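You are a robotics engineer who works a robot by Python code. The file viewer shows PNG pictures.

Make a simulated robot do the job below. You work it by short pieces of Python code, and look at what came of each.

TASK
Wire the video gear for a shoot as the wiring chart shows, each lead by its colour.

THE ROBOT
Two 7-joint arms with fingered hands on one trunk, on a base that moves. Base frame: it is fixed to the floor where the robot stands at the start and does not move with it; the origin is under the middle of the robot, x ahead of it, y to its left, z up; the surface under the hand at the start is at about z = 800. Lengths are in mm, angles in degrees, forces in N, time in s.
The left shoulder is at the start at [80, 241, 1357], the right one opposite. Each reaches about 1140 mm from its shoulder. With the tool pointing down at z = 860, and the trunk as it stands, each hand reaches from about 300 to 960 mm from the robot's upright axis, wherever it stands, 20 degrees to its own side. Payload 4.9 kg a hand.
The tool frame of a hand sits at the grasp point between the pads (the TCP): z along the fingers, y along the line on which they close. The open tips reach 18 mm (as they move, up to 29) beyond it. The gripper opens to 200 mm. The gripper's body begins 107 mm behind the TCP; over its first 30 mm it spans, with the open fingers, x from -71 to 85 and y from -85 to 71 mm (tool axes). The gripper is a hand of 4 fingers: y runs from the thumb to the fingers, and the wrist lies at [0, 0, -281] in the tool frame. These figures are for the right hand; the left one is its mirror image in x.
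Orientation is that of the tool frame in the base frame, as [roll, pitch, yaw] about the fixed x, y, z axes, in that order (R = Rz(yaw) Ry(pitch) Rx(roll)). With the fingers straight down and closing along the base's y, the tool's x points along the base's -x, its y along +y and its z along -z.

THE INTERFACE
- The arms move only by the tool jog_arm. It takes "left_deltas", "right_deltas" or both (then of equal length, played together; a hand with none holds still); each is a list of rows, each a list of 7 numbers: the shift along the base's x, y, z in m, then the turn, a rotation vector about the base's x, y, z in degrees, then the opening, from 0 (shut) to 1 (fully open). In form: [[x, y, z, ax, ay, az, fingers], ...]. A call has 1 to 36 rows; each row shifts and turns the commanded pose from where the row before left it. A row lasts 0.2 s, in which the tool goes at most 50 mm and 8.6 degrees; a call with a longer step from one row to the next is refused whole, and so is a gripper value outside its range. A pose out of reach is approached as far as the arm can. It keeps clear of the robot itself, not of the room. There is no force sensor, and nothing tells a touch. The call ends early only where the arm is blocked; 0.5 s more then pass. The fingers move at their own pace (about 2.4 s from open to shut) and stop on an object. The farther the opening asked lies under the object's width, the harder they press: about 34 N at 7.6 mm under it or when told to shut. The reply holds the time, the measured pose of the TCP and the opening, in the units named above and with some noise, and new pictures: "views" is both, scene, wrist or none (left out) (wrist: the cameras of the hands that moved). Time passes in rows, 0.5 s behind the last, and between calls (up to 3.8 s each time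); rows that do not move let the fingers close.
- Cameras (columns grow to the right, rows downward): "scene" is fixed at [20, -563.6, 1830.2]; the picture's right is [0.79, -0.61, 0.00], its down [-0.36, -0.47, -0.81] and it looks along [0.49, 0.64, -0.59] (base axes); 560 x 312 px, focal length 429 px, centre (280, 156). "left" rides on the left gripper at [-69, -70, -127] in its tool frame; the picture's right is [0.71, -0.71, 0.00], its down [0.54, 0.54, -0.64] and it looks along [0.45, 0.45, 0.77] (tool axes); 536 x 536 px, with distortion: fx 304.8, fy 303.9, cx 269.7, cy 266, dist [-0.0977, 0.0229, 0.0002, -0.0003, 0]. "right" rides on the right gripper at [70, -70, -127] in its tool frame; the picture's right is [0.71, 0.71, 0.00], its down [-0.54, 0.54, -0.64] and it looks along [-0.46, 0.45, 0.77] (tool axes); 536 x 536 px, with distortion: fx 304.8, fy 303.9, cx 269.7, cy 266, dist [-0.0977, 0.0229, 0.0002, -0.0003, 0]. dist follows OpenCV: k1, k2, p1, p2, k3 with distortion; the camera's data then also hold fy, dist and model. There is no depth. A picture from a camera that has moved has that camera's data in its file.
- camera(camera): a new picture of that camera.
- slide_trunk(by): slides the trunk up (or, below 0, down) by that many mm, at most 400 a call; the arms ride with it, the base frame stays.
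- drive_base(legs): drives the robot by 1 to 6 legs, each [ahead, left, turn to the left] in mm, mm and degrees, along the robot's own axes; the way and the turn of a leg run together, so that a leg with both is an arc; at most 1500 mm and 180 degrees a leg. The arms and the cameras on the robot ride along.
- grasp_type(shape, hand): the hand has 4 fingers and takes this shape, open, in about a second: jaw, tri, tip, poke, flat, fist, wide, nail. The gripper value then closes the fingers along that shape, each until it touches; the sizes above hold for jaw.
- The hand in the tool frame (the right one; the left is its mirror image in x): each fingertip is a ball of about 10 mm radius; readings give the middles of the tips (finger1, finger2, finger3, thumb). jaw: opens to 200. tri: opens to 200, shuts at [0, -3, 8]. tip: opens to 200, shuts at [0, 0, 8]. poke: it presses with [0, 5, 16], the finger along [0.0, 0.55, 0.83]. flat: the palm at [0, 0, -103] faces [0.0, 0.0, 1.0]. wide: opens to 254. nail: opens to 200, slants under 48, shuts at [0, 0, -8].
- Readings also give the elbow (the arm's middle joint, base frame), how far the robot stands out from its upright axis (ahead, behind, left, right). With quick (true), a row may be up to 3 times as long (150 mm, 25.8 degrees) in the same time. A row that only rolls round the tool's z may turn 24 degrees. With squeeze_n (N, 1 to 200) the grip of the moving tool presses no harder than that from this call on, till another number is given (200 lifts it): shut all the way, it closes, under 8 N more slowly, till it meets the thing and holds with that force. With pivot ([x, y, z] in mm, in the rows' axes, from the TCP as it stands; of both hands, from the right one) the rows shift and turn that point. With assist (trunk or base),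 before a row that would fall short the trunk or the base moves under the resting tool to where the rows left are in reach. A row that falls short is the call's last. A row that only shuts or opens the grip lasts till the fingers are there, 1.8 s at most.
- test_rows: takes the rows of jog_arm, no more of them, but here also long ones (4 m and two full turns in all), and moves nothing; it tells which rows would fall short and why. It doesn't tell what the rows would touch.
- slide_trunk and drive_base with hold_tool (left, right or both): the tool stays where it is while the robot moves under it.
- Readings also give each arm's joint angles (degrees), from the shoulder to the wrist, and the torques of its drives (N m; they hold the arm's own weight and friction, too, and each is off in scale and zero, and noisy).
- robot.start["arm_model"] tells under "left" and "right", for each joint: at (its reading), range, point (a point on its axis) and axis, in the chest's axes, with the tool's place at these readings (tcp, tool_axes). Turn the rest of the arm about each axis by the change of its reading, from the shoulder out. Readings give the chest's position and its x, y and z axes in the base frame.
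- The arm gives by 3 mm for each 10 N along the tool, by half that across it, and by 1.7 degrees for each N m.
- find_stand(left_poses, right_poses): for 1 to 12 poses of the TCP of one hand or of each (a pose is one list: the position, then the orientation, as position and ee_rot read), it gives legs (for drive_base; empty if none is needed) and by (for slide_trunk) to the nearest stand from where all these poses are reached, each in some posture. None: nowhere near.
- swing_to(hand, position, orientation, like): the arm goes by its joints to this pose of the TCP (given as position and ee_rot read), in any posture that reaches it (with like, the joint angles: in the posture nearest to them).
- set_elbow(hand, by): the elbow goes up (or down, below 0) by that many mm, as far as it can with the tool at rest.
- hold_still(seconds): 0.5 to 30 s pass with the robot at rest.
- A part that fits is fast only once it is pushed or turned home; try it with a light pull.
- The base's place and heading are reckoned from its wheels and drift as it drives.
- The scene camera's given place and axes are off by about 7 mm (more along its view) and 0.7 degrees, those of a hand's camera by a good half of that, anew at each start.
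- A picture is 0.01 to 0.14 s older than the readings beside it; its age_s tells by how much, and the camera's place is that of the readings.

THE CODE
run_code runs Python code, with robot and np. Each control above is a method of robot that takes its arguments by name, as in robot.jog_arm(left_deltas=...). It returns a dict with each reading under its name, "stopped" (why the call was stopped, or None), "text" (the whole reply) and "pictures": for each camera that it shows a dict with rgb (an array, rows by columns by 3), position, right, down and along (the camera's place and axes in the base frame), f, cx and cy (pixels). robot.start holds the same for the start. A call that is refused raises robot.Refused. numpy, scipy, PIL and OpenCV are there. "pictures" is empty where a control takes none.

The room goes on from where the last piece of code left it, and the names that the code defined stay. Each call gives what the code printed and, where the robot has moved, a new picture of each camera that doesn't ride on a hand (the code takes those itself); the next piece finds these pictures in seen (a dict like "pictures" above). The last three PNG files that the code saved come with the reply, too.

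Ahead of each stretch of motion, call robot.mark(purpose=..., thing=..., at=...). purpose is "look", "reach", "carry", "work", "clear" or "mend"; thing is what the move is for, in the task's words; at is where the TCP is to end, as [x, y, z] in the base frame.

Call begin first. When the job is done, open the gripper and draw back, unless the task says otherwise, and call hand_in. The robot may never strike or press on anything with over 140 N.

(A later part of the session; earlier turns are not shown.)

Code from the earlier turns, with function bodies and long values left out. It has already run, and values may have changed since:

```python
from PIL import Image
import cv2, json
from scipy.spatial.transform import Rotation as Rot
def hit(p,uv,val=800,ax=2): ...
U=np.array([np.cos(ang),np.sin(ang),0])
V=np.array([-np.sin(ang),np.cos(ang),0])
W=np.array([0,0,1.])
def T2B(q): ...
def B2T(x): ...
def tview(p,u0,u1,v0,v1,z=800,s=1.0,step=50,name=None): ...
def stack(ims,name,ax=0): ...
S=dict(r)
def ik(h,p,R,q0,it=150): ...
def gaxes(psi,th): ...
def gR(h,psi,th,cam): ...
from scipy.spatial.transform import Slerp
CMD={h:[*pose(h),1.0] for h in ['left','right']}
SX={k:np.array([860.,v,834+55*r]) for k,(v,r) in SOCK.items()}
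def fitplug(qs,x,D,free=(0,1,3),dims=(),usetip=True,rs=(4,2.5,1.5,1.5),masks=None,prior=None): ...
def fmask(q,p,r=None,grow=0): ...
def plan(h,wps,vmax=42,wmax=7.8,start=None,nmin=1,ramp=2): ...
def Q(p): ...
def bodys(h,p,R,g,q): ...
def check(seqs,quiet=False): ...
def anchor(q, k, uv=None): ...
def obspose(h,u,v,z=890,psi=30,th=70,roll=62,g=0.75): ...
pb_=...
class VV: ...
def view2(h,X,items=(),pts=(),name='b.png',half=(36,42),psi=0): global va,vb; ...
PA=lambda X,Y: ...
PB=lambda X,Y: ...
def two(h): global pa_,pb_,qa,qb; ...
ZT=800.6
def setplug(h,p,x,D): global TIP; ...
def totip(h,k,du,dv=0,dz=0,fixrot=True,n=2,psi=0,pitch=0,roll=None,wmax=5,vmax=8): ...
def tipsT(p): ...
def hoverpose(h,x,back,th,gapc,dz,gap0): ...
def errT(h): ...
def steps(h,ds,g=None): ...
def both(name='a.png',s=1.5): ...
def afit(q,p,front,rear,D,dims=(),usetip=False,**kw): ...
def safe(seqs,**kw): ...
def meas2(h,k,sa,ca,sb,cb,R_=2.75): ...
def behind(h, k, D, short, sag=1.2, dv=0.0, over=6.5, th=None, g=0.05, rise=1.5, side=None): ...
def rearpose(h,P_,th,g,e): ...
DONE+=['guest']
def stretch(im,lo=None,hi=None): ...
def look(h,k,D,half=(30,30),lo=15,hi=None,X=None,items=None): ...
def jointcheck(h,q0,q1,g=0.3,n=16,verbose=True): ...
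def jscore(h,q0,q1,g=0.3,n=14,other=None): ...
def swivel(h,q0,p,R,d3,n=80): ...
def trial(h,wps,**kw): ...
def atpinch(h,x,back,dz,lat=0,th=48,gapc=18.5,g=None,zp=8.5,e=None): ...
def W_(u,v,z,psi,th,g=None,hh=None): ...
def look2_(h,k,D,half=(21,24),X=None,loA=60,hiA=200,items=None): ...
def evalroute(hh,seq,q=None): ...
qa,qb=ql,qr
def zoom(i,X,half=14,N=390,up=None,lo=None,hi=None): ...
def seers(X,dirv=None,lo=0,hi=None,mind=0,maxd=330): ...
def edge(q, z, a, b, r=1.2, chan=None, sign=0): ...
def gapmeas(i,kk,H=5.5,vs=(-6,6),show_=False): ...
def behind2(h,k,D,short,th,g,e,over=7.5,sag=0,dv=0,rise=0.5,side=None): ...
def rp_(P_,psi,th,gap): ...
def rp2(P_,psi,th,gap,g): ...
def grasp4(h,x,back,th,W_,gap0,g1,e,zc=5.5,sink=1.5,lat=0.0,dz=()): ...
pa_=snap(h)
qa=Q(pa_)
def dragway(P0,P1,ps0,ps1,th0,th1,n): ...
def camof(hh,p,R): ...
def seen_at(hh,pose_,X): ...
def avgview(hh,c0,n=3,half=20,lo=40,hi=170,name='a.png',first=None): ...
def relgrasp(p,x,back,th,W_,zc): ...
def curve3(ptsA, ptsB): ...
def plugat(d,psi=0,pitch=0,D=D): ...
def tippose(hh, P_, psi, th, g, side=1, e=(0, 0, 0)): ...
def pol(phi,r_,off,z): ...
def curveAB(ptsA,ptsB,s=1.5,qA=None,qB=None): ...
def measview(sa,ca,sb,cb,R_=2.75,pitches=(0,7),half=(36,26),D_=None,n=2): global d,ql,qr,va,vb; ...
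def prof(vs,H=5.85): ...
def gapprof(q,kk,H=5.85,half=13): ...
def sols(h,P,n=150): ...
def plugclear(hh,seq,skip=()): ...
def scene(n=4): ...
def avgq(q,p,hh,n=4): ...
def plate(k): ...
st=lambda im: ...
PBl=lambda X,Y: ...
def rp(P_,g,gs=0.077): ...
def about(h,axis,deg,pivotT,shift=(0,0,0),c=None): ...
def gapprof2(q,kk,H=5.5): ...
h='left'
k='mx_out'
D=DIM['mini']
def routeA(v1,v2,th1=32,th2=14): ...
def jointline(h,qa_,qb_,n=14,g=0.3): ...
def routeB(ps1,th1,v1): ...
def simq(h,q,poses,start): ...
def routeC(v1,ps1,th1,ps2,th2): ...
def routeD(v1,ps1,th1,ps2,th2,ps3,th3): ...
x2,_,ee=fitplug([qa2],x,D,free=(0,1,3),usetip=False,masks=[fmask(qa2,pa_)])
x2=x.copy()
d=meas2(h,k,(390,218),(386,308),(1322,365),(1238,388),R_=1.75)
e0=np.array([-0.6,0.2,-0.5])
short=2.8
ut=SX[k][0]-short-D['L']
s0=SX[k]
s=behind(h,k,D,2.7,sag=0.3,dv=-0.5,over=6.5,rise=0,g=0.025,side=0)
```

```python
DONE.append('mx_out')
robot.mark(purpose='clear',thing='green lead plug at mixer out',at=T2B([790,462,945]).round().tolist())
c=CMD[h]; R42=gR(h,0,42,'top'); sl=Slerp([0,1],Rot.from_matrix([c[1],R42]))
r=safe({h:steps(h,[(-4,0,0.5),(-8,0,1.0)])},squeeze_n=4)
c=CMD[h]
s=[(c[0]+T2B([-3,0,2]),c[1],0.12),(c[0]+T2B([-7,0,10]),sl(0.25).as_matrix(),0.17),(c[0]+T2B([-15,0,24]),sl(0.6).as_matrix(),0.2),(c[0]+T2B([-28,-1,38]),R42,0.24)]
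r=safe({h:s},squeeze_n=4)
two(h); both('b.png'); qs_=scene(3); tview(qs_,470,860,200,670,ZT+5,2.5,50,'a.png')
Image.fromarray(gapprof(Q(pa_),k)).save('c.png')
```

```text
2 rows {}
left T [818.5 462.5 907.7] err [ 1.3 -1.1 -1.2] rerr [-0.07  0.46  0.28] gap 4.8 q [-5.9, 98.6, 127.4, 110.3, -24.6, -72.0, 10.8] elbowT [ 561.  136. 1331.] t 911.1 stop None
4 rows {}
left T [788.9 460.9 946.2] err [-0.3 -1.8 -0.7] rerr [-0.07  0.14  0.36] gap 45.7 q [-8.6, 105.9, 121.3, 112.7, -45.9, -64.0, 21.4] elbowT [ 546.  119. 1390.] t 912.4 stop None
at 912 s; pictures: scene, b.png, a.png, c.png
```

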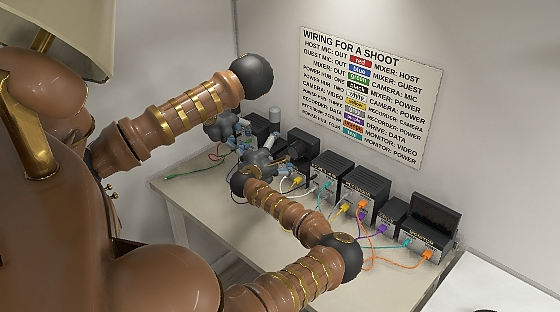

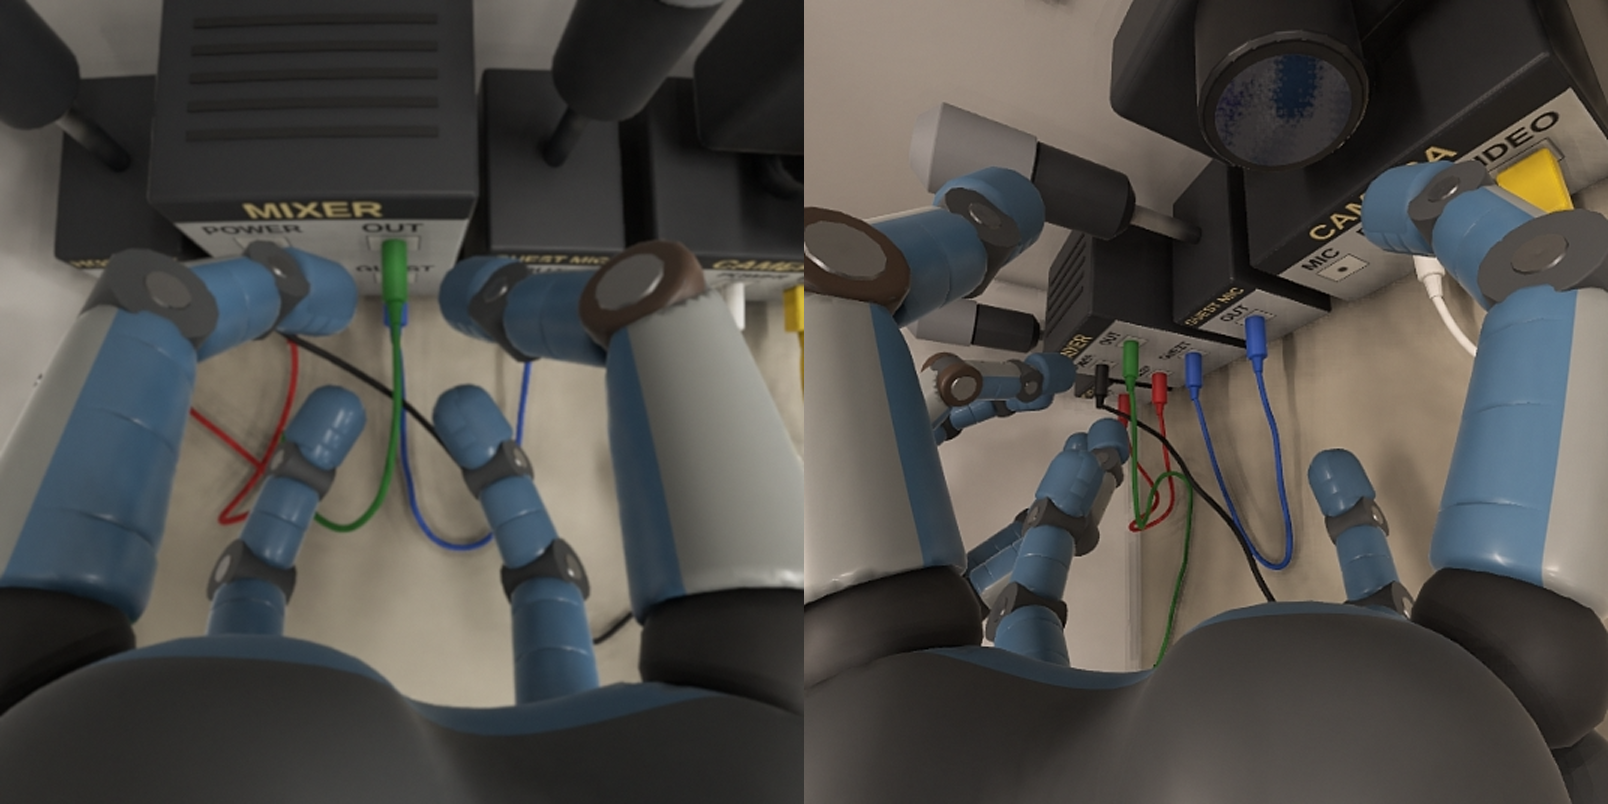

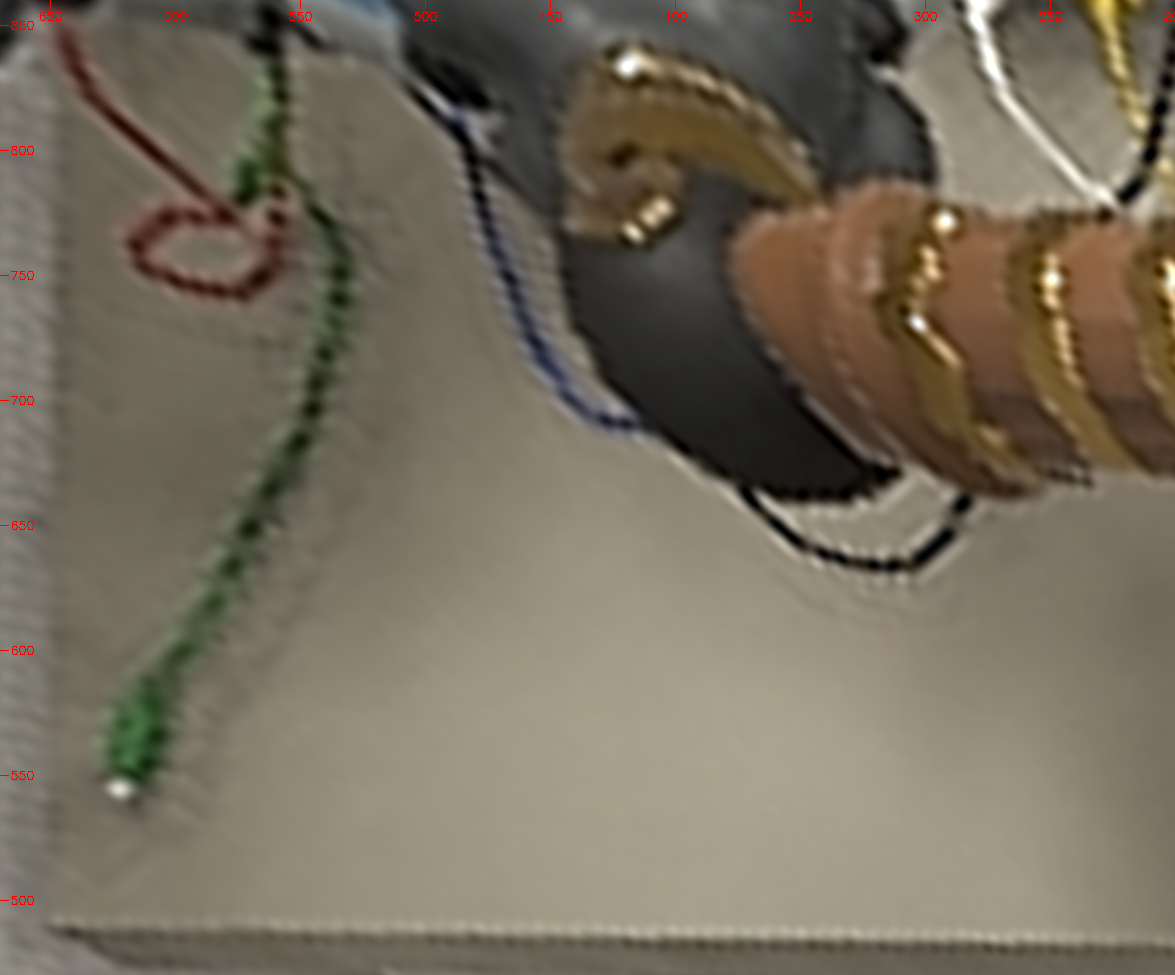

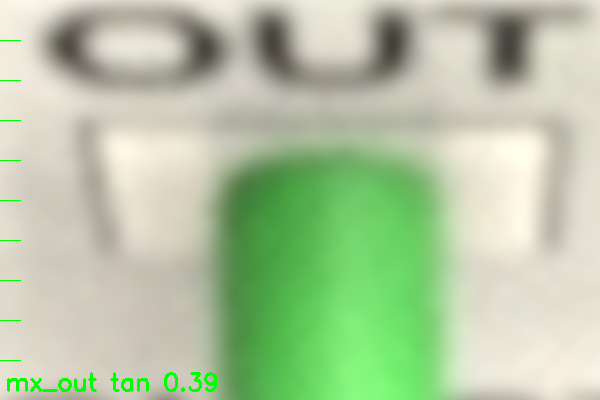

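```python
k='c_mic'
x0=np.array([548,612,ZT+5.85,165,0,0.])
P=hoverpose(h,x0,23,42,11.7,42,20); print(B2T(P[0]).round(),P[2])
rt=[W_(735,425,950,-5,42,0.2),W_(662,378,945,-65,40),W_(608,418,935,-120,40),W_(580,545,900,-183,42),P]
sl_=plan(h,rt,vmax=42,wmax=7.8)
cr=CMD['right']
for Po in [obspose('right',772,142,925,g=0.72),obspose('right',768,142,935,g=0.72)]:
    sr=plan('right',[(T2B([755,230,955]),cr[1],None),Po],vmax=30)
    print(len(sl_),len(sr)); b=check({'left':sl_,'right':sr+[sr[-1]]*(len(sl_)-len(sr))}); print(plugclear('left',sl_),plugclear('right',sr),seen_at('right',Po,SX[k]))
print(np.array(evalroute('left',sl_)[3]).round()[::3])
sg=grasp4(h,x0,23,42,11.7,17,0.035,e=np.zeros(3),dz=(30,16,6)); check({'left':sl_+sg,'right':sr+[sr[-1]]*40})
```

```text
[564. 608. 868.] 0.18284271247461897
28 7
check 28 rows ikerr 0.3 {'wall': (0.3, ('left', 'pip', 27)), 'back': (171.3, ('right', 'tip', 27)), 'table': (37.7, ('left', 'tip', 27)), 'dev': (34.4, ('right', 'hub', 'tip', 27)), 'arms': (36.8, ('pip', 'dip', 0))} {'left': [2.0, 76.0, 99.0, 73.0, -121.0, -85.0, -121.0], 'right': [14.0, 66.0, -103.0, 98.0, -6.0, -48.0, -80.0]}
(np.float64(42.2), 'tip', 'mx_out', 0) (np.float64(-3.4), 'tip', 'four', 6) (array([ 726.,   15., 1012.]), array([250., 233.]), 365)
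28 7
check 28 rows ikerr 0.2 {'wall': (0.3, ('left', 'pip', 27)), 'back': (174.5, ('right', 'tip', 0)), 'table': (37.7, ('left', 'tip', 27)), 'dev': (38.4, ('right', 'hub', 'tip', 27)), 'arms': (36.5, ('pip', 'dip', 0))} {'left': [2.0, 76.0, 99.0, 73.0, -121.0, -85.0, -121.0], 'right': [15.0, 67.0, -103.0, 99.0, -5.0, -49.0, -80.0]}
(np.float64(42.2), 'tip', 'mx_out', 0) (np.float64(5.9), 'tip', 'four', 6) (array([ 722.,   15., 1022.]), array([257., 232.]), 371)
[[  -9.  106.  121.  115.  -46.  -66.   19.]
 [  -8.  105.  119.  119.  -52.  -81.    4.]
 [  -4.  102.  116.  114.  -65.  -94.  -10.]
 [  -3.   98.  114.  107.  -76. -103.  -24.]
 [   0.   94.  111.   97.  -87. -109.  -39.]
 [   2.   90.  108.   88.  -97. -112.  -55.]
 [   3.   87.  105.   79. -107. -111.  -71.]
 [   3.   83.  102.   73. -115. -107.  -88.]
 [   1.   80.  100.   72. -120.  -98. -106.]
 [   2.   76.   99.   73. -121.  -85. -121.]]
check 47 rows ikerr 0.3 {'wall': (0.3, ('left', 'pip', 27)), 'back': (174.5, ('right', 'tip', 0)), 'table': (-6.3, ('left', 'tip', 32)), 'dev': (38.4, ('right', 'hub', 'tip', 46)), 'arms': (36.5, ('pip', 'dip', 0))} {'left': [3.0, 73.0, 101.0, 69.0, -119.0, -84.0, -118.0], 'right': [15.0, 67.0, -103.0, 99.0, -5.0, -49.0, -80.0]}
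at 912 s; pictures: none, as the robot has not moved
```

```python
P=hoverpose(h,x0+[0,-10,0,0,0,0],23,42,11.7,42,18)
rt=[W_(735,425,950,-5,42,0.19),W_(662,378,945,-65,40),W_(608,418,935,-120,40),W_(580,540,900,-183,42),P]
sl_=plan(h,rt,vmax=42,wmax=7.8)
Po=obspose('right',762,146,942,g=0.72)
sr=plan('right',[(T2B([752,230,955]),cr[1],None),Po],vmax=30); print(plugclear('right',sr),seen_at('right',Po,SX[k]))
robot.mark(purpose='reach',thing='second green lead plug',at=P[0].round().tolist())
r=safe({'left':sl_,'right':sr},squeeze_n=20)
two(h); Image.fromarray(cv2.resize(pa_['rgb'],None,fx=2,fy=2,interpolation=cv2.INTER_CUBIC)).save('a.png')
```

```text
(np.float64(13.5), 'tip', 'four', 6) (array([ 716.,   19., 1029.]), array([263., 227.]), 373)
28 rows {'wall': (10.8, ('left', 'pip', 27))}
left T [562.6 597.3 866.1] err [-1.4 -0.4 -1.6] rerr [-0.22  0.16  0.16] gap 35.0 q [2.9, 86.0, 113.0, 75.8, -134.8, -76.7, -115.1] elbowT [ 567.  206. 1242.] t 918.4 stop None
right T [762.6 144.  941.5] err [ 0.6 -2.  -0.5] rerr [ 0.25  0.07 -0.14] gap 141.7 q [14.7, 67.6, -102.7, 101.6, -5.1, -51.2, -79.8] elbowT [ 428. -384. 1110.] t 918.4 stop None
at 918 s; pictures: scene, a.png
```

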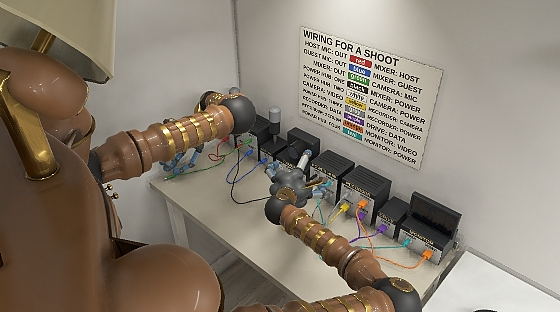

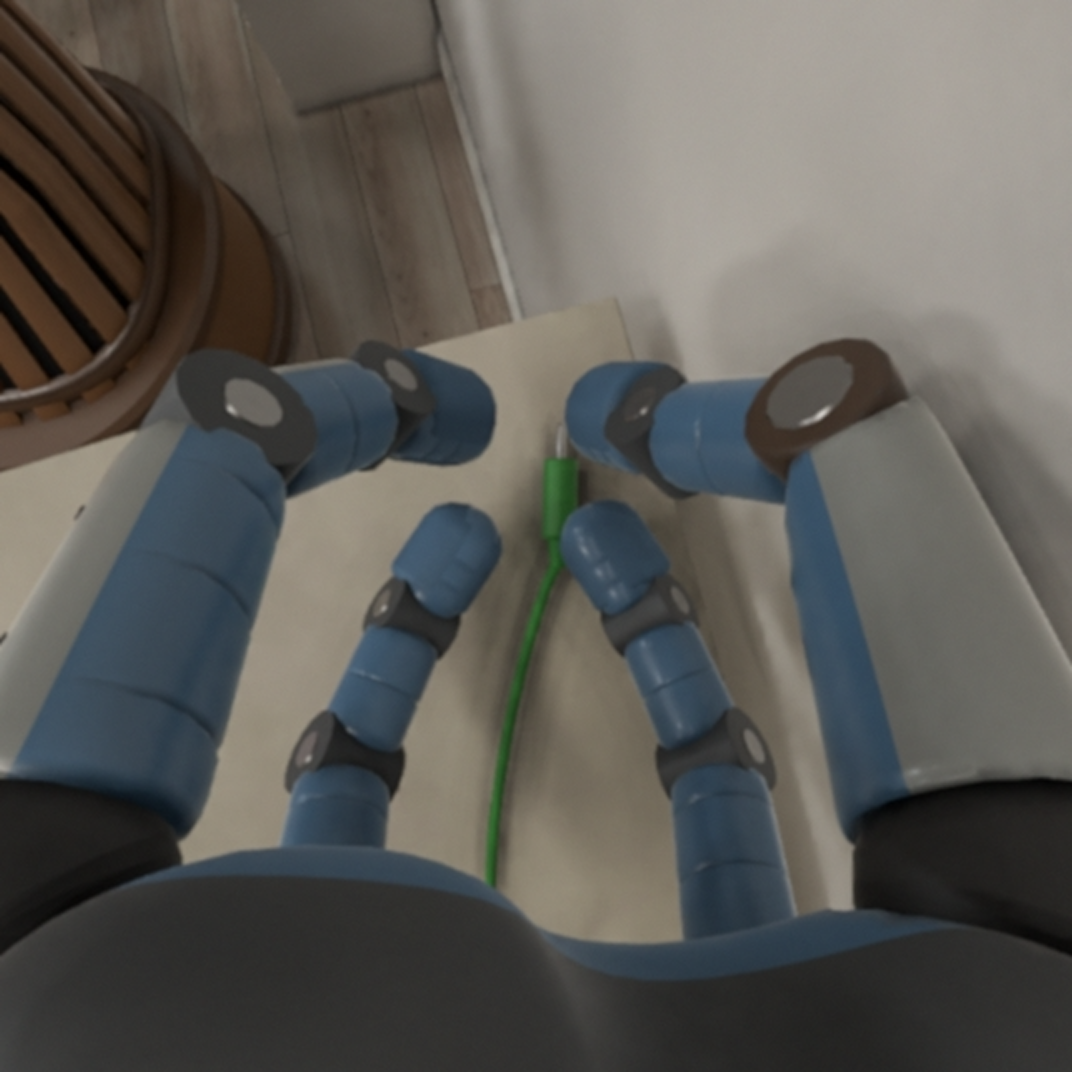

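```python
qa2=avgq(qa,pa_,'left',2)
x,D2=afit(qa2,pa_,np.array([561,460])/2,np.array([559,541])/2,D,usetip=False)
va=VV(qa2,T2B(x[:3])-gaxes(x[3],0)[0]*10,36,up=gaxes(x[3],0)[0])
stack([va.img(),va.img([(x,D)])],'a.png',1)
for px in [(441,60),(478,190),(512,318)]: print(B2T(hit(qa,np.array(px)/2,0)).round())
def leanseq(seq,x,deg,e=np.zeros(3)):
    f=gaxes(x[3],0)[0]; Rr=Rot.from_rotvec(f*np.radians(deg)).as_matrix(); pv=T2B(np.r_[x[:2],ZT+7]-e)
    return [(pv+Rr@(p-pv),Rr@R,g) for p,R,g in seq]
sg=grasp4(h,x,23,42,11.7,17,0.035,e=np.zeros(3),dz=(30,16,6))
for dg in (0,-4,-7,4):
    ss=leanseq(sg,x,dg); q=np.array(S['left_joint angles']); out=[]
    for p,R,g in (ss[2],ss[-1]):
        q,_=ik(h,p,R,q); nm,X,r_=bodys(h,p,R,g,q); dw=666-B2T(X)[:,1]-r_; o_=np.argsort(dw)[:3]; out.append([(nm[i],round(dw[i],1),round(r_[i])) for i in o_])
    print(dg,out)
```

```text
[545.3 612.  806.4 163.7   0.    0. ] {} 0.29
[-345.  655.    0.]
[-73. 656.  -0.]
[172. 654.   0.]
0 [[('pip', np.float64(1.7), 12), ('mid', np.float64(9.8), 11), ('prox', np.float64(12.3), 12)], [('pip', np.float64(6.4), 12), ('prox', np.float64(14.7), 12), ('mid', np.float64(17.4), 11)]]
-4 [[('pip', np.float64(7.7), 12), ('mid', np.float64(14.5), 11), ('prox', np.float64(19.8), 12)], [('pip', np.float64(11.7), 12), ('mid', np.float64(21.2), 11), ('prox', np.float64(21.5), 12)]]
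-7 [[('pip', np.float64(12.3), 12), ('mid', np.float64(18.1), 11), ('dip', np.float64(22.8), 11)], [('pip', np.float64(15.8), 12), ('mid', np.float64(24.2), 11), ('prox', np.float64(26.7), 12)]]
4 [[('pip', np.float64(-4.2), 12), ('prox', np.float64(5.1), 12), ('mid', np.float64(5.3), 11)], [('pip', np.float64(1.2), 12), ('prox', np.float64(8.1), 12), ('base', np.float64(10.9), 16)]]
at 918 s; pictures: a.png
```

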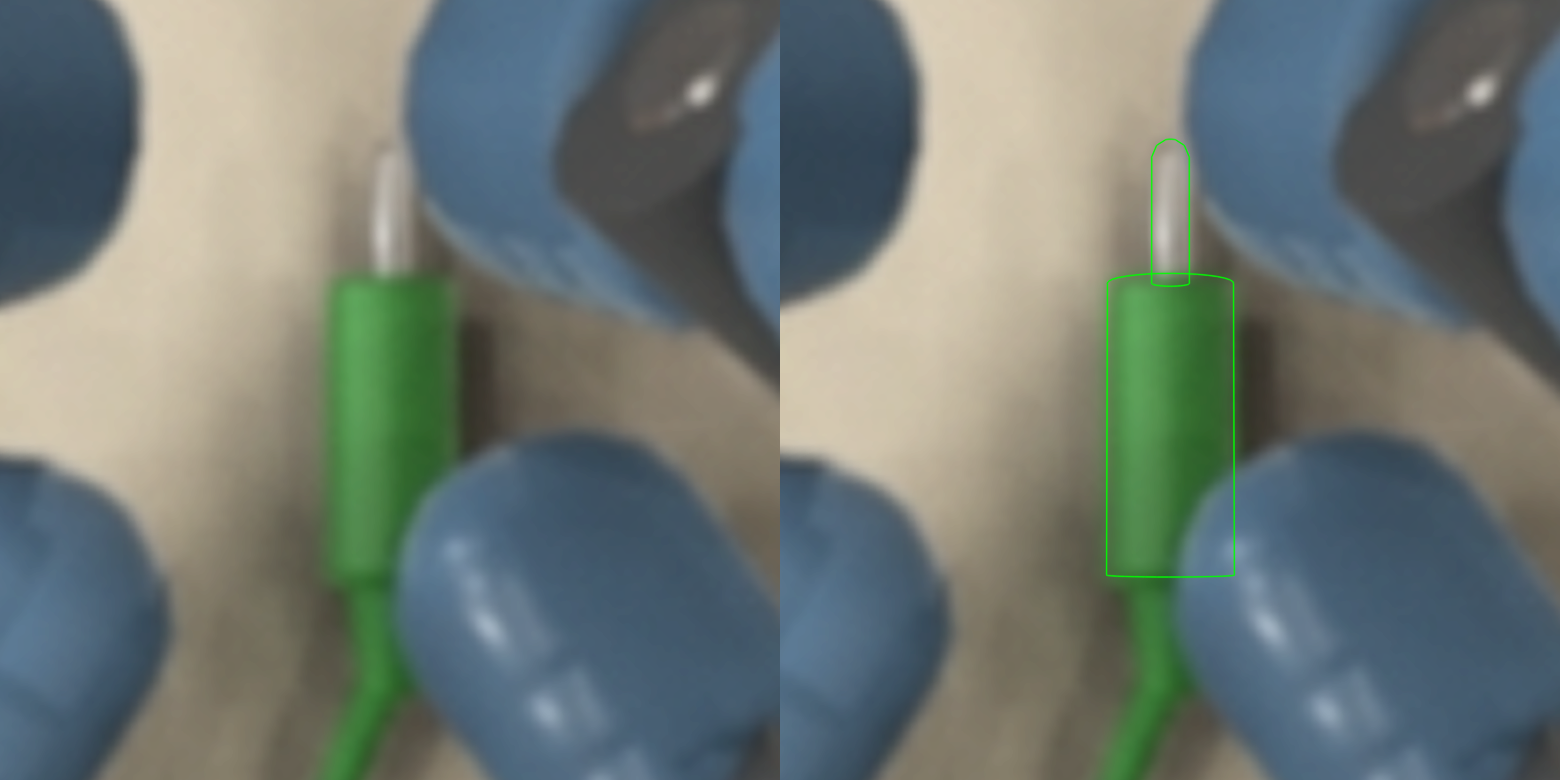

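```python
e=np.array([-0.8,-0.2,-0.3])
s=leanseq(grasp4(h,x,23,42,11.7,17,0.035,e=e,dz=(30,16,6))[:3],x,-3,e)
s[0]=(s[0][0]-V*3,s[0][1],s[0][2])
r=safe({h:s},squeeze_n=20)
two(h); qa2=avgq(qa,pa_,'left',1)
x2,_,ee=fitplug([qa2],x,D,free=(0,1),usetip=False,masks=[fmask(qa2,pa_)]); print(x2.round(1),ee)
dd=relgrasp(pa_,x2,23,42,11.7,5.5); print(tipsT(pa_).round(1),errT(h),S['left_fingertips'])
va=VV(qa2,T2B(x[:3])-gaxes(x[3],0)[0]*12,32,up=gaxes(x[3],0)[0])
stack([va.img(),va.img([(x2,D)])],'a.png',1)
```

```text
3 rows {'wall': (6.0, ('left', 'pip', 2)), 'table': (-0.9, ('left', 'tip', 2))}
Traceback (most recent call last):
  File "code481", line 4, in <module>
    r=safe({h:s},squeeze_n=20)
  File "code122", line 7, in safe
    if b['arms'][0]<5 or b['wall'][0]<8: raise RuntimeError('clearance')
                                         ^^^^^^^^^^^^^^^^^^^^^^^^^^^^^^^
RuntimeError: clearance
at 918 s; pictures: scene
```

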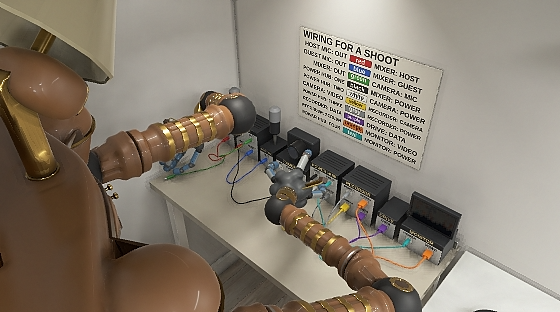

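```python
s=leanseq(grasp4(h,x,23,42,11.7,17,0.035,e=e,dz=(30,16,6.5))[:3],x,-4.5,e)
s[0]=(s[0][0]-V*2,s[0][1],s[0][2])
r=safe({h:s},squeeze_n=20)
two(h); qa2=avgq(qa,pa_,'left',1)
x2,_,ee=fitplug([qa2],x,D,free=(0,1),usetip=False,masks=[fmask(qa2,pa_)]); print(x2.round(1),ee)
dd=relgrasp(pa_,x2,23,42,11.7,5.5); print(tipsT(pa_).round(1),errT(h),S['left_fingertips'])
va=VV(qa2,T2B(x[:3])-gaxes(x[3],0)[0]*12,32,up=gaxes(x[3],0)[0])
stack([va.img(),va.img([(x2,D)])],'a.png',1)
```

```text
3 rows {'wall': (8.3, ('left', 'pip', 2)), 'table': (-0.9, ('left', 'tip', 2))}
left T [559.7 605.7 828. ] err [-1.9 -0.2 -1.4] rerr [-0.16  0.01  0.12] gap 32.7 q [1.6, 82.0, 112.7, 75.9, -131.9, -71.9, -112.5] elbowT [ 562.  197. 1210.] t 919.5 stop None
[546.2 611.9 806.4 163.7   0.    0. ] 0.4493860661909465
needed shift T [ 2.4  1.6 -5.3] fwd -1.9 left -2.2
[[535.8 593.4 833.1]
 [563.4 588.6 810. ]
 [572.8 621.6 811.4]
 [546.5 627.8 835.9]] [-1.86955972 -0.24672924 -1.38444455] [[-26.0, -0.6, 8.2], [0.5, 24.1, 6.9], [25.3, 0.4, 7.9], [-0.1, -25.8, 7.7]]
at 919 s; pictures: scene, a.png
```

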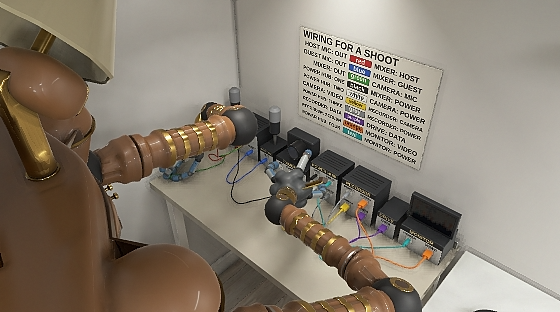

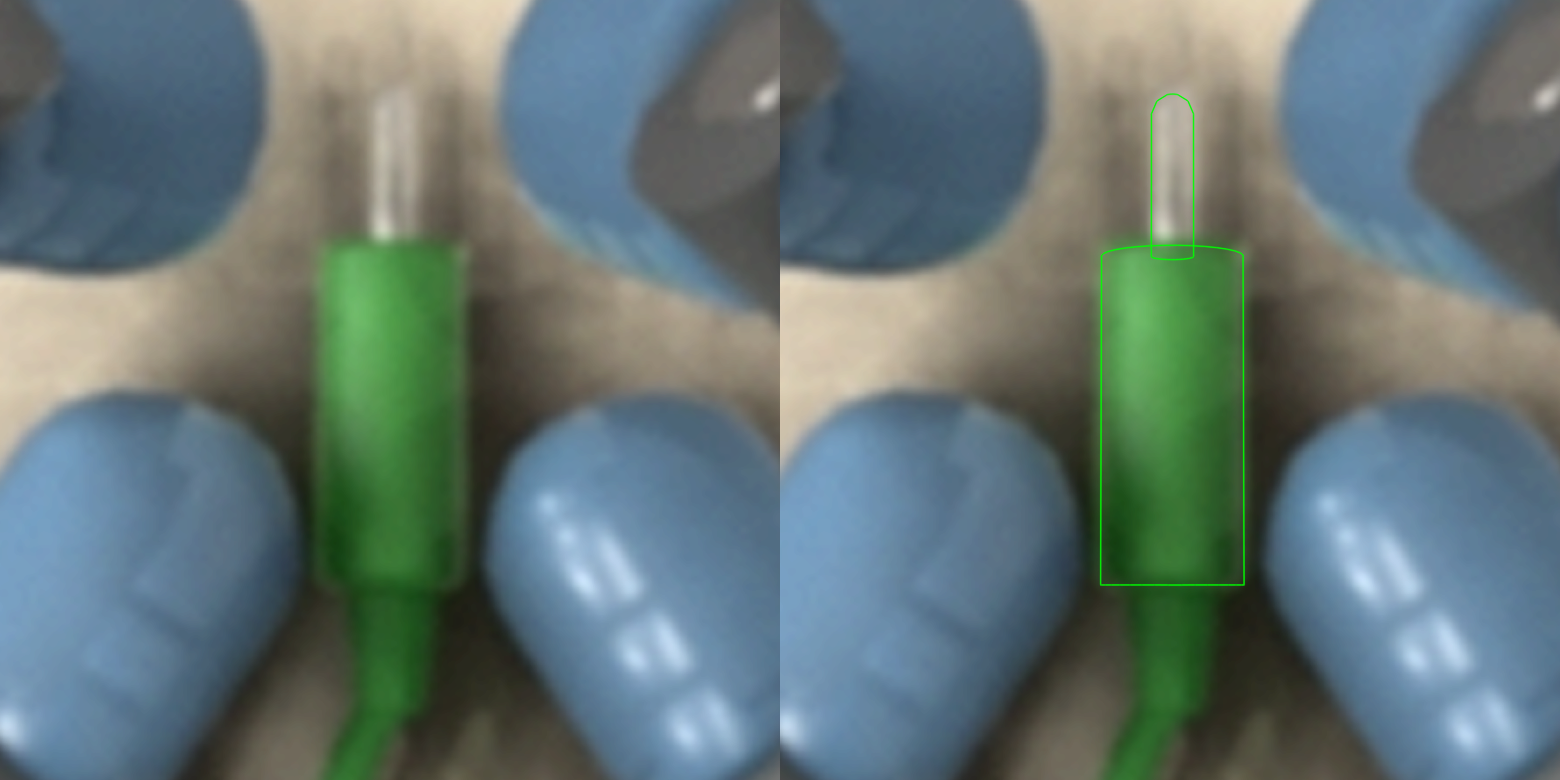

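```python
f,l,_,_=gaxes(x[3],0); dxy=B2T(-1.9*f-0.3*l); dz=np.array([0,0,-5.5]); dd=dxy+dz
s=steps(h,[dxy*0.9+dz*0.55,dxy+dz*0.9])+steps(h,[dd+[0,0,-a] for a in (0.5,1.1,1.2,1.3)],g=0.035)
r=safe({h:s},squeeze_n=20)
two(h); print(tipsT(pa_).round(1),errT(h),S['left_fingertips'])
va=VV(qa,T2B(x[:3])-gaxes(x[3],0)[0]*12,32,up=gaxes(x[3],0)[0])
Image.fromarray(va.img([(x2,D)])).save('a.png')
```

```text
6 rows {'wall': (8.5, ('left', 'pip', 0)), 'table': (-5.9, ('left', 'tip', 1))}
left T [561.8 605.8 821.7] err [-1.6  0.1 -0.9] rerr [-0.16  0.01  0.22] gap 18.3 q [2.1, 82.3, 113.5, 75.0, -133.0, -71.7, -111.5] elbowT [ 561.  205. 1210.] t 921.4 stop None
[[553.6 600.9 823.1]
 [560.5 595.2 814.6]
 [567.3 617.8 814.7]
 [555.8 614.4 822.8]] [-1.62309395  0.13256938 -0.88444455] [[-9.2, 0.5, 3.0], [-4.0, 11.7, 3.5], [13.6, -4.0, 4.6], [0.1, -9.3, 5.0]]
at 922 s; pictures: scene, a.png
```

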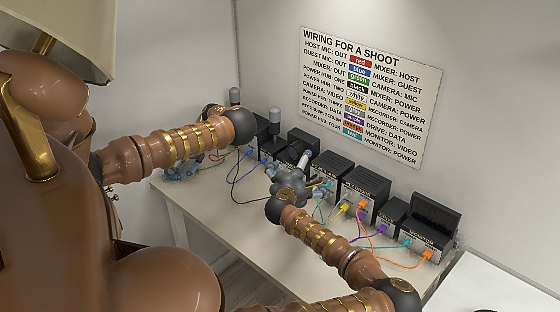

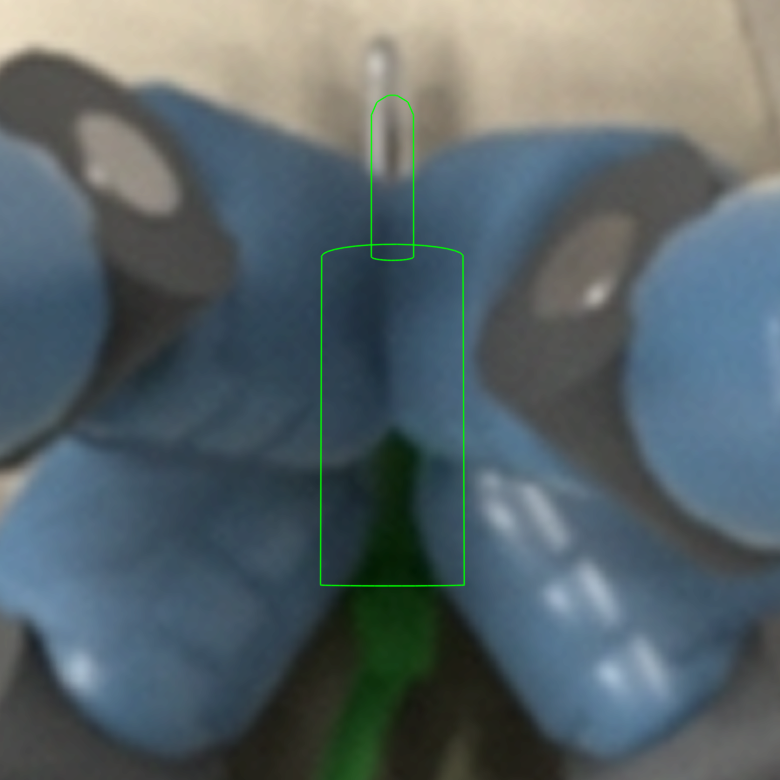

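```python
st0=[(CMD[h][0]+T2B([0,-3,14]),CMD[h][1],0.035)]
pf=T2B(SX[k]+[-45,0.5,12.5]-np.array([-1.0,0.3,-1.0])); Rf=gR(h,0,42,'top')
rtb=[W_(575,560,880,-188,42),W_(605,418,915,-120,40),W_(655,345,915,-62,40),W_(745,312,885,0,42),(pf-U*12+W*3,Rf,None)]
sl_=st0+plan(h,rtb,start=st0[-1],vmax=40)+[(pf-U*4+W*.5,Rf,0.035),(pf,Rf,0.035)]
b=check({h:sl_}); print(plugclear(h,sl_)); print(np.array(evalroute(h,sl_)[3]).round()[::3])
```

```text
check 32 rows ikerr 0.1 {'wall': (16.0, ('left', 'pip', 0)), 'back': (161.7, ('left', 'tip', 31)), 'table': (12.9, ('left', 'tip', 0)), 'dev': (21.2, ('left', 'cam', 'tip', 31)), 'arms': (22.8, ('palm', 'tip', 30))} {'left': [-15.0, 108.0, 140.0, 111.0, -29.0, -47.0, 9.0]}
(np.float64(21.7), 'tip', 'c_power', 31)
[[   1.   83.  113.   75. -134.  -73. -112.]
 [   3.   88.  113.   72. -133.  -87. -103.]
 [   6.   90.  115.   72. -126.  -97.  -85.]
 [   6.   93.  117.   78. -117. -101.  -70.]
 [   5.   97.  118.   88. -107. -101.  -55.]
 [   3.  100.  121.   97.  -95.  -98.  -42.]
 [  -1.  104.  124.  109.  -82.  -92.  -30.]
 [  -5.  107.  128.  117.  -66.  -84.  -18.]
 [ -10.  110.  133.  123.  -47.  -71.   -6.]
 [ -16.  111.  138.  121.  -29.  -55.    5.]
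 [ -15.  108.  140.  112.  -29.  -48.    9.]]
at 922 s; pictures: none, as the robot has not moved
```

```python
robot.mark(purpose='carry',thing='green lead plug to camera mic',at=pf.round().tolist())
r=safe({'left':sl_})
two(h); both(); print(S['left_fingertips'])
view2(h,T2B(SX[k]+[-18,0,0]),half=(30,26))
```

```text
32 rows {'wall': (16.0, ('left', 'pip', 0)), 'arms': (22.8, ('palm', 'tip', 30))}
left T [810.1 306.2 853.8] err [-0.7 -1.7  0.1] rerr [-0.15  0.2   0.16] gap 18.2 q [-23.4, 98.8, 128.9, 111.7, -30.0, -54.5, 23.5] elbowT [ 510.    6. 1332.] t 929.0 stop None
[[-9.2, 0.5, 3.0], [-3.2, 11.5, 4.6], [13.4, -2.7, 4.8], [0.1, -9.3, 5.0]]
at 929 s; pictures: scene, a.png, b.png
```

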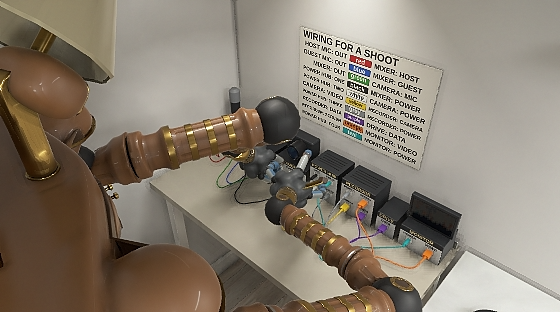

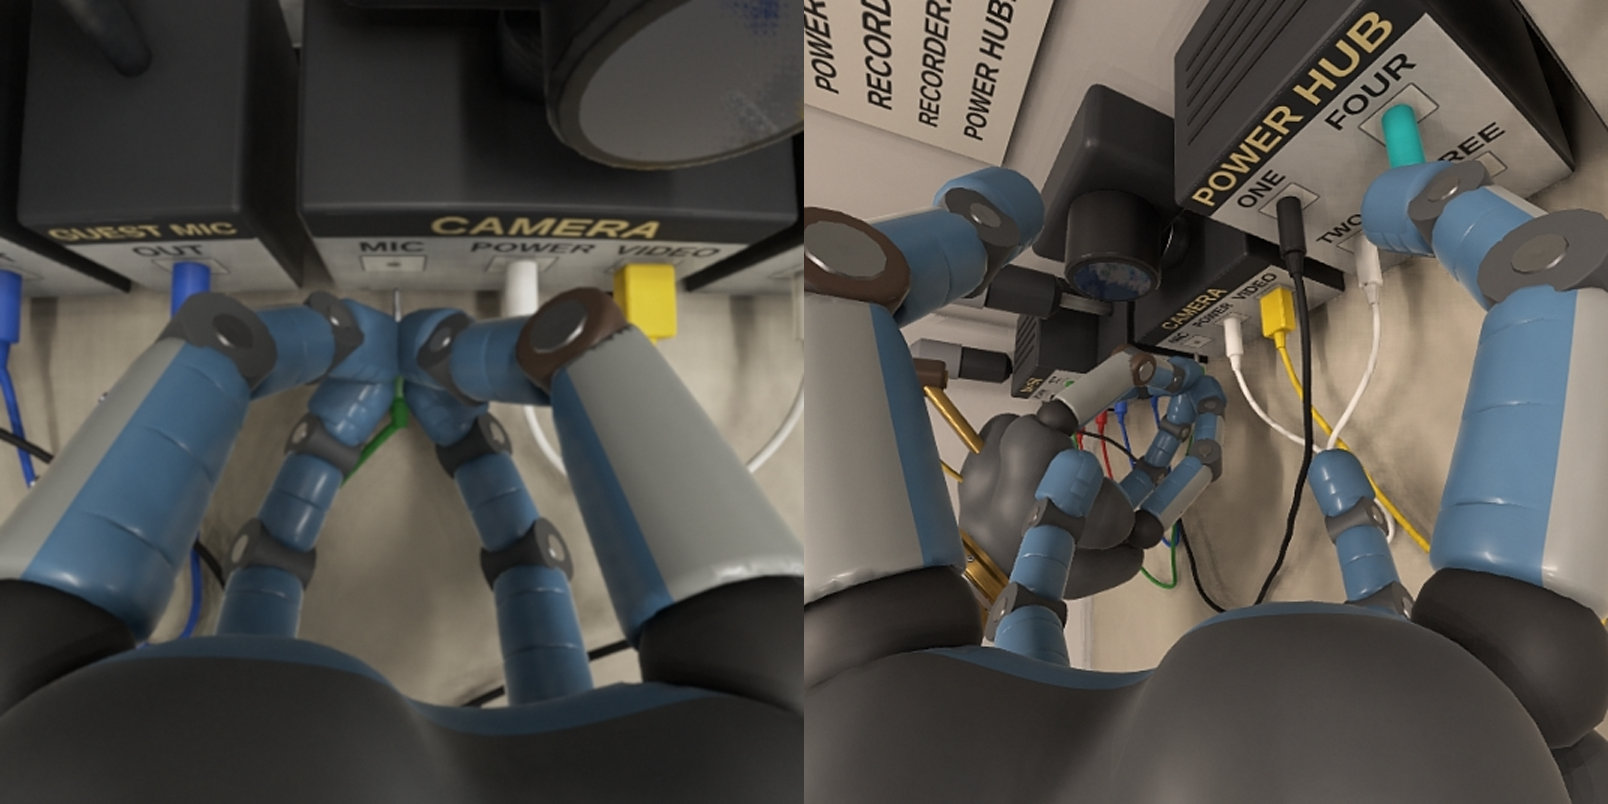

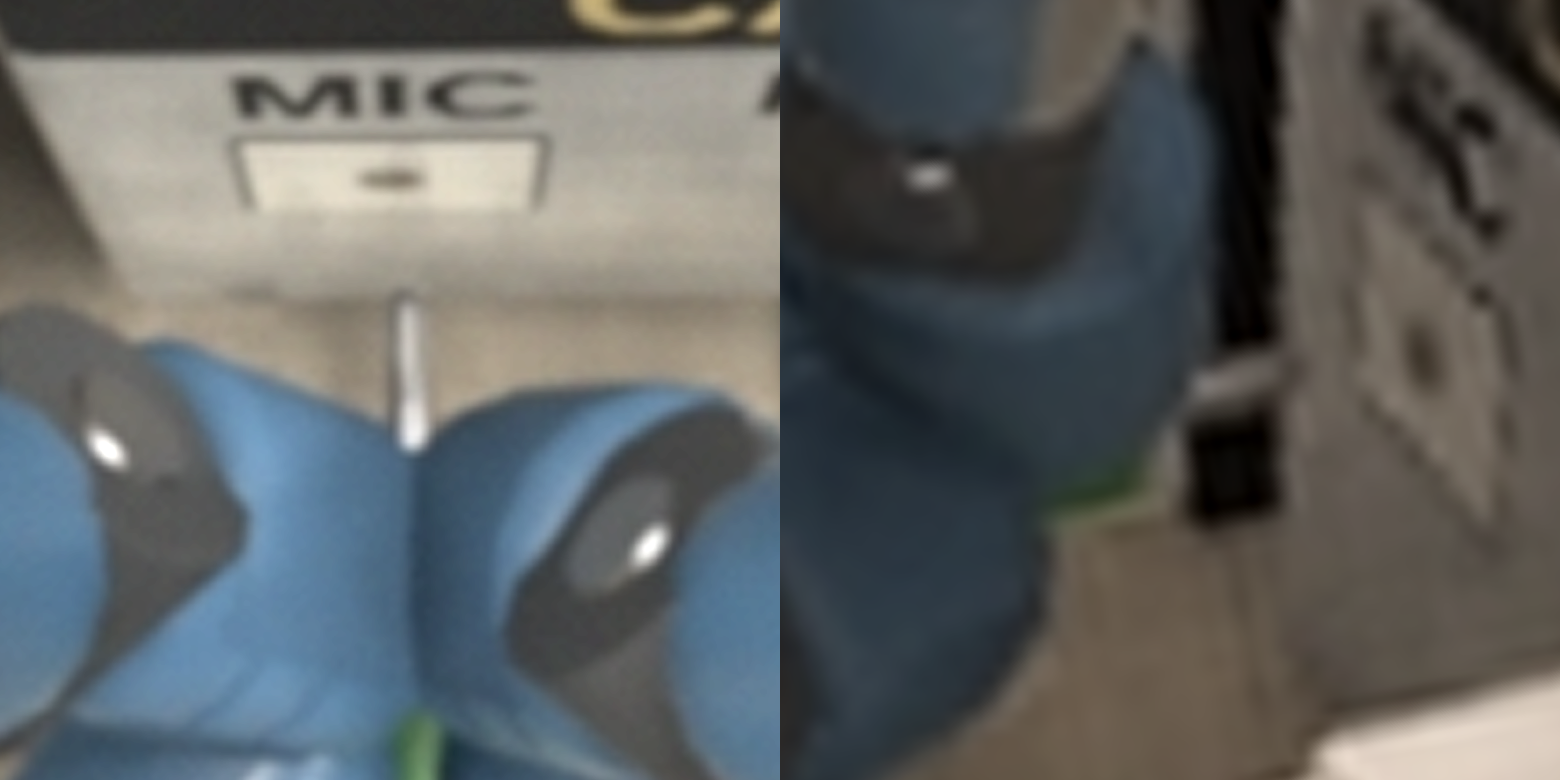

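```python
measview((392,178),(405,313),(1421,360),(1275,369),R_=1.75,pitches=(4,10),half=(36,20),D_=D,n=3)
```

```text
anchor c_mic [-0.28 -1.55] 1.0
anchor c_mic [-1.18  0.06] 1.0
tip-socket [-9.7  -1.1   2.31] [array([ 0.1, -0.3]), array([0. , 0.2])] tip-tcp [ 35.    0.4 -11.2]
anchor c_mic [-0.28 -1.55] 1.0
anchor c_mic [-1.18  0.06] 1.0
at 932 s; pictures: a.png
```

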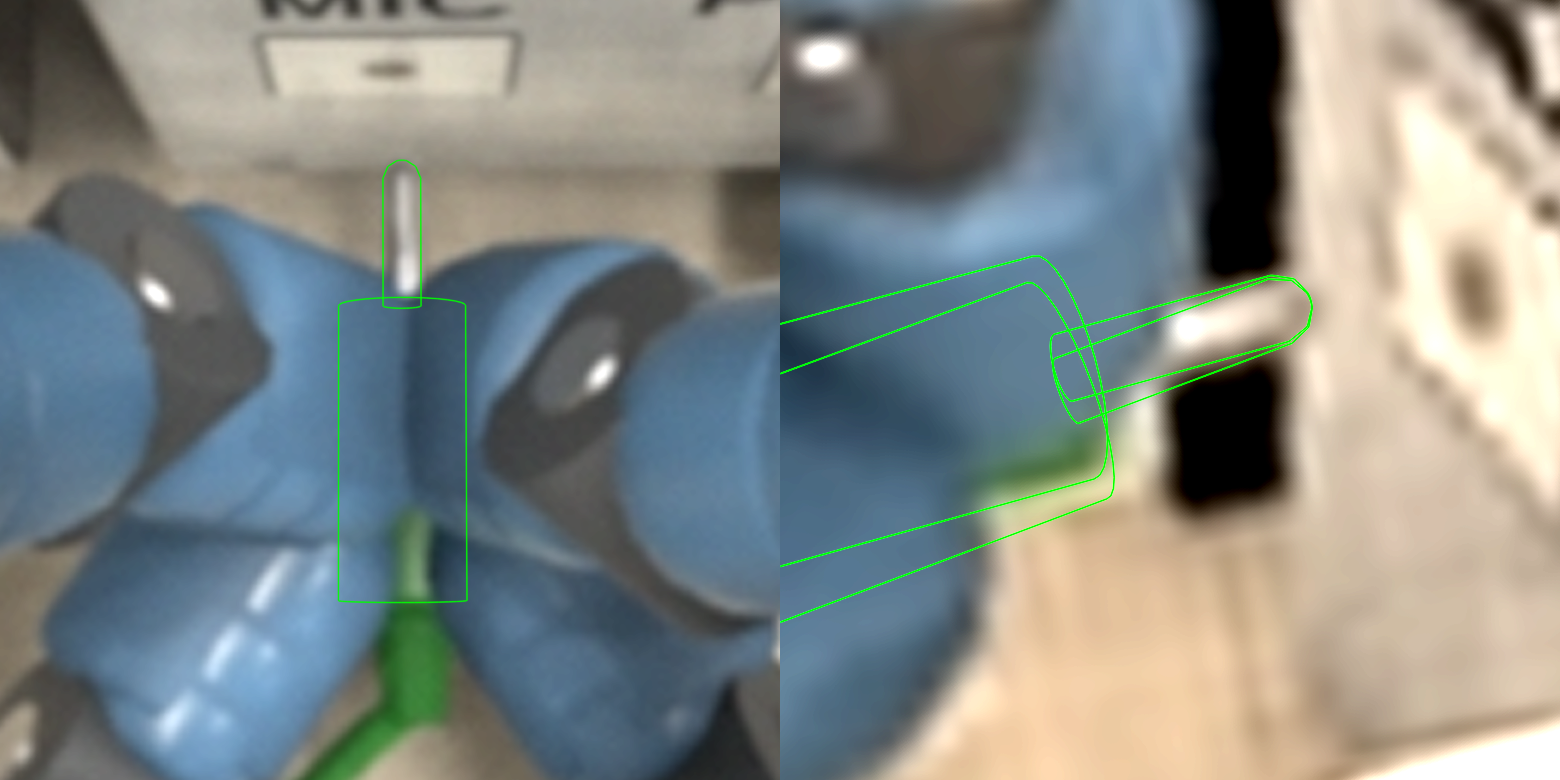

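```python
setplug(h,pa_,plugat(d,1.5,3.5,D),D)
r=safe({h:totip(h,k,-1.8,0,0,psi=0,pitch=2,n=3)})
two(h); qa2=avgq(qa,pa_,'left',1); qb2=avgq(qb,pb_,'right',3)
va=VV(qa2,T2B(SX[k]+[-6,0,0]),14,up=gaxes(0,0)[0]); vb=VV(qb2,T2B(SX[k]+[-6,0,0]),14)
g3=vb.img(gain=False); stack([va.img(),stretch(g3,np.percentile(g3,5),np.percentile(g3,99))],'a.png',1); print(errT(h))
```

```text
3 rows {}
left T [818.5 308.8 852.6] err [-0.5 -1.1  0.3] rerr [-0.32  0.09  0.37] gap 18.2 q [-22.0, 99.1, 128.7, 109.7, -33.7, -54.0, 24.6] elbowT [ 516.   15. 1333.] t 934.6 stop None
[-0.54033156 -1.0734457   0.25842139]
at 935 s; pictures: scene, a.png
```

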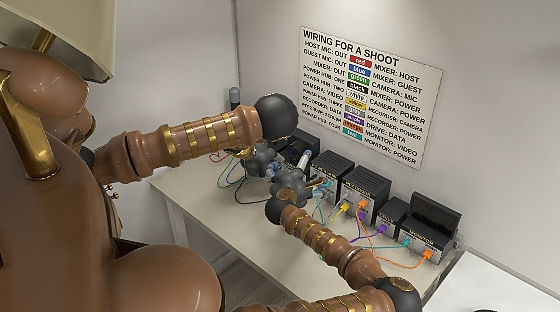

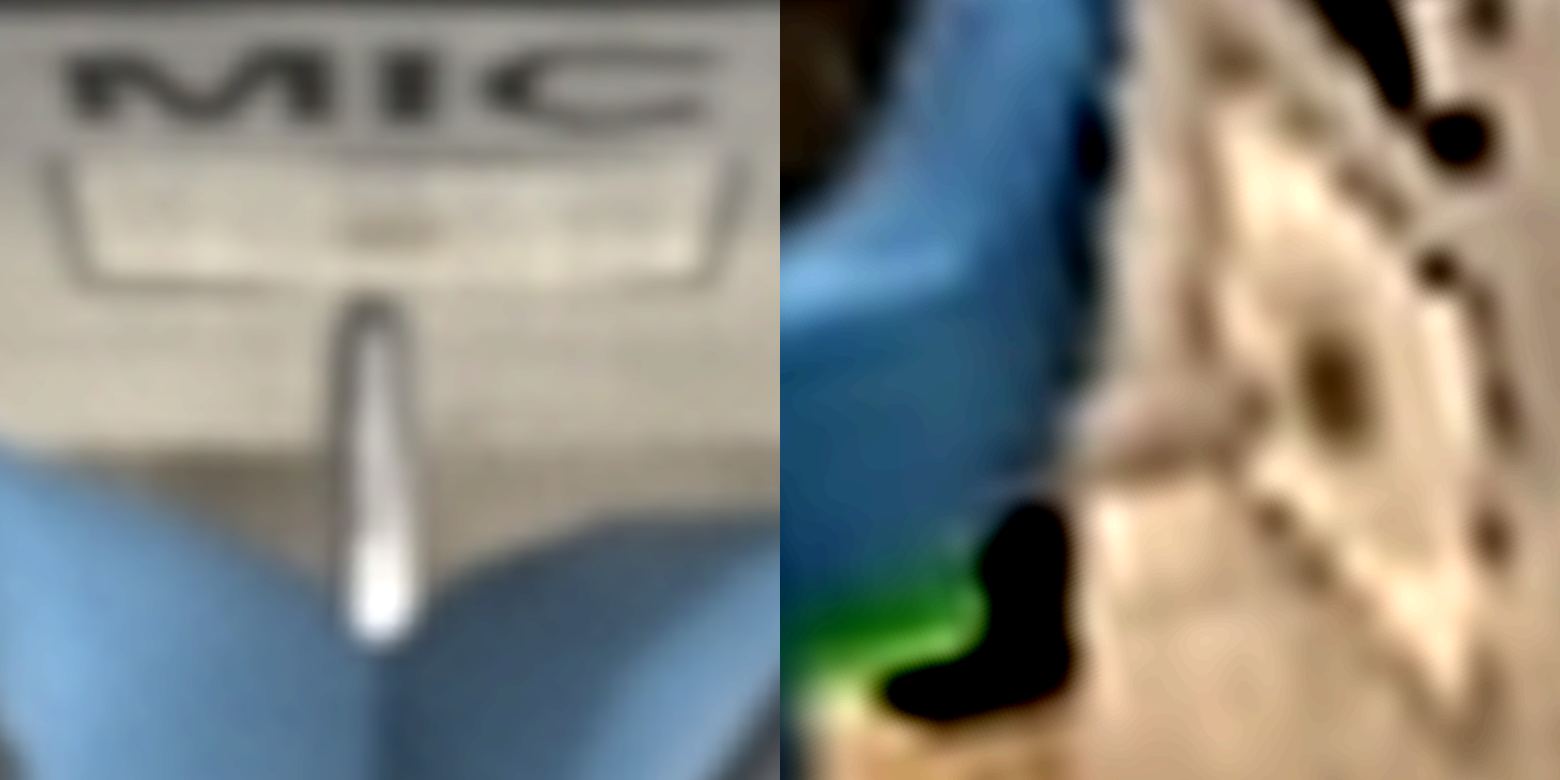

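```python
d=meas2(h,k,(394,227),(373,337),(1333,388),(1222,415),R_=1.75)
ql=anchor(qa2,k,PA(394,227)); qr=anchor(qb2,k,PB(1333,388))
its=[(plugat(d,0,2,D),D),(np.r_[SX[k],0,0,0],dict(L=0.01,W=24,H=18.6,tL=0.01,tW=4.5,tH=4.5))]
va3=VV(ql,T2B(SX[k]+[-6,0,0]),14,up=gaxes(0,0)[0]); vb3=VV(qr,T2B(SX[k]+[-6,0,0]),14)
stack([va3.img(its),stretch(vb3.img(its,gain=False),np.percentile(g3,2),np.percentile(g3,99))],'a.png',1)
```

```text
anchor c_mic [-0.26  0.1 ] 1.0
anchor c_mic [-0.99  0.14] 1.0
tip-socket [-2.25  0.77 -0.57] [array([-0. ,  0.1]), array([-0., -0.])] tip-tcp [ 34.1  -0.4 -12.9]
anchor c_mic [-0.26  0.1 ] 1.0
anchor c_mic [-0.99  0.14] 1.0
at 935 s; pictures: a.png
```

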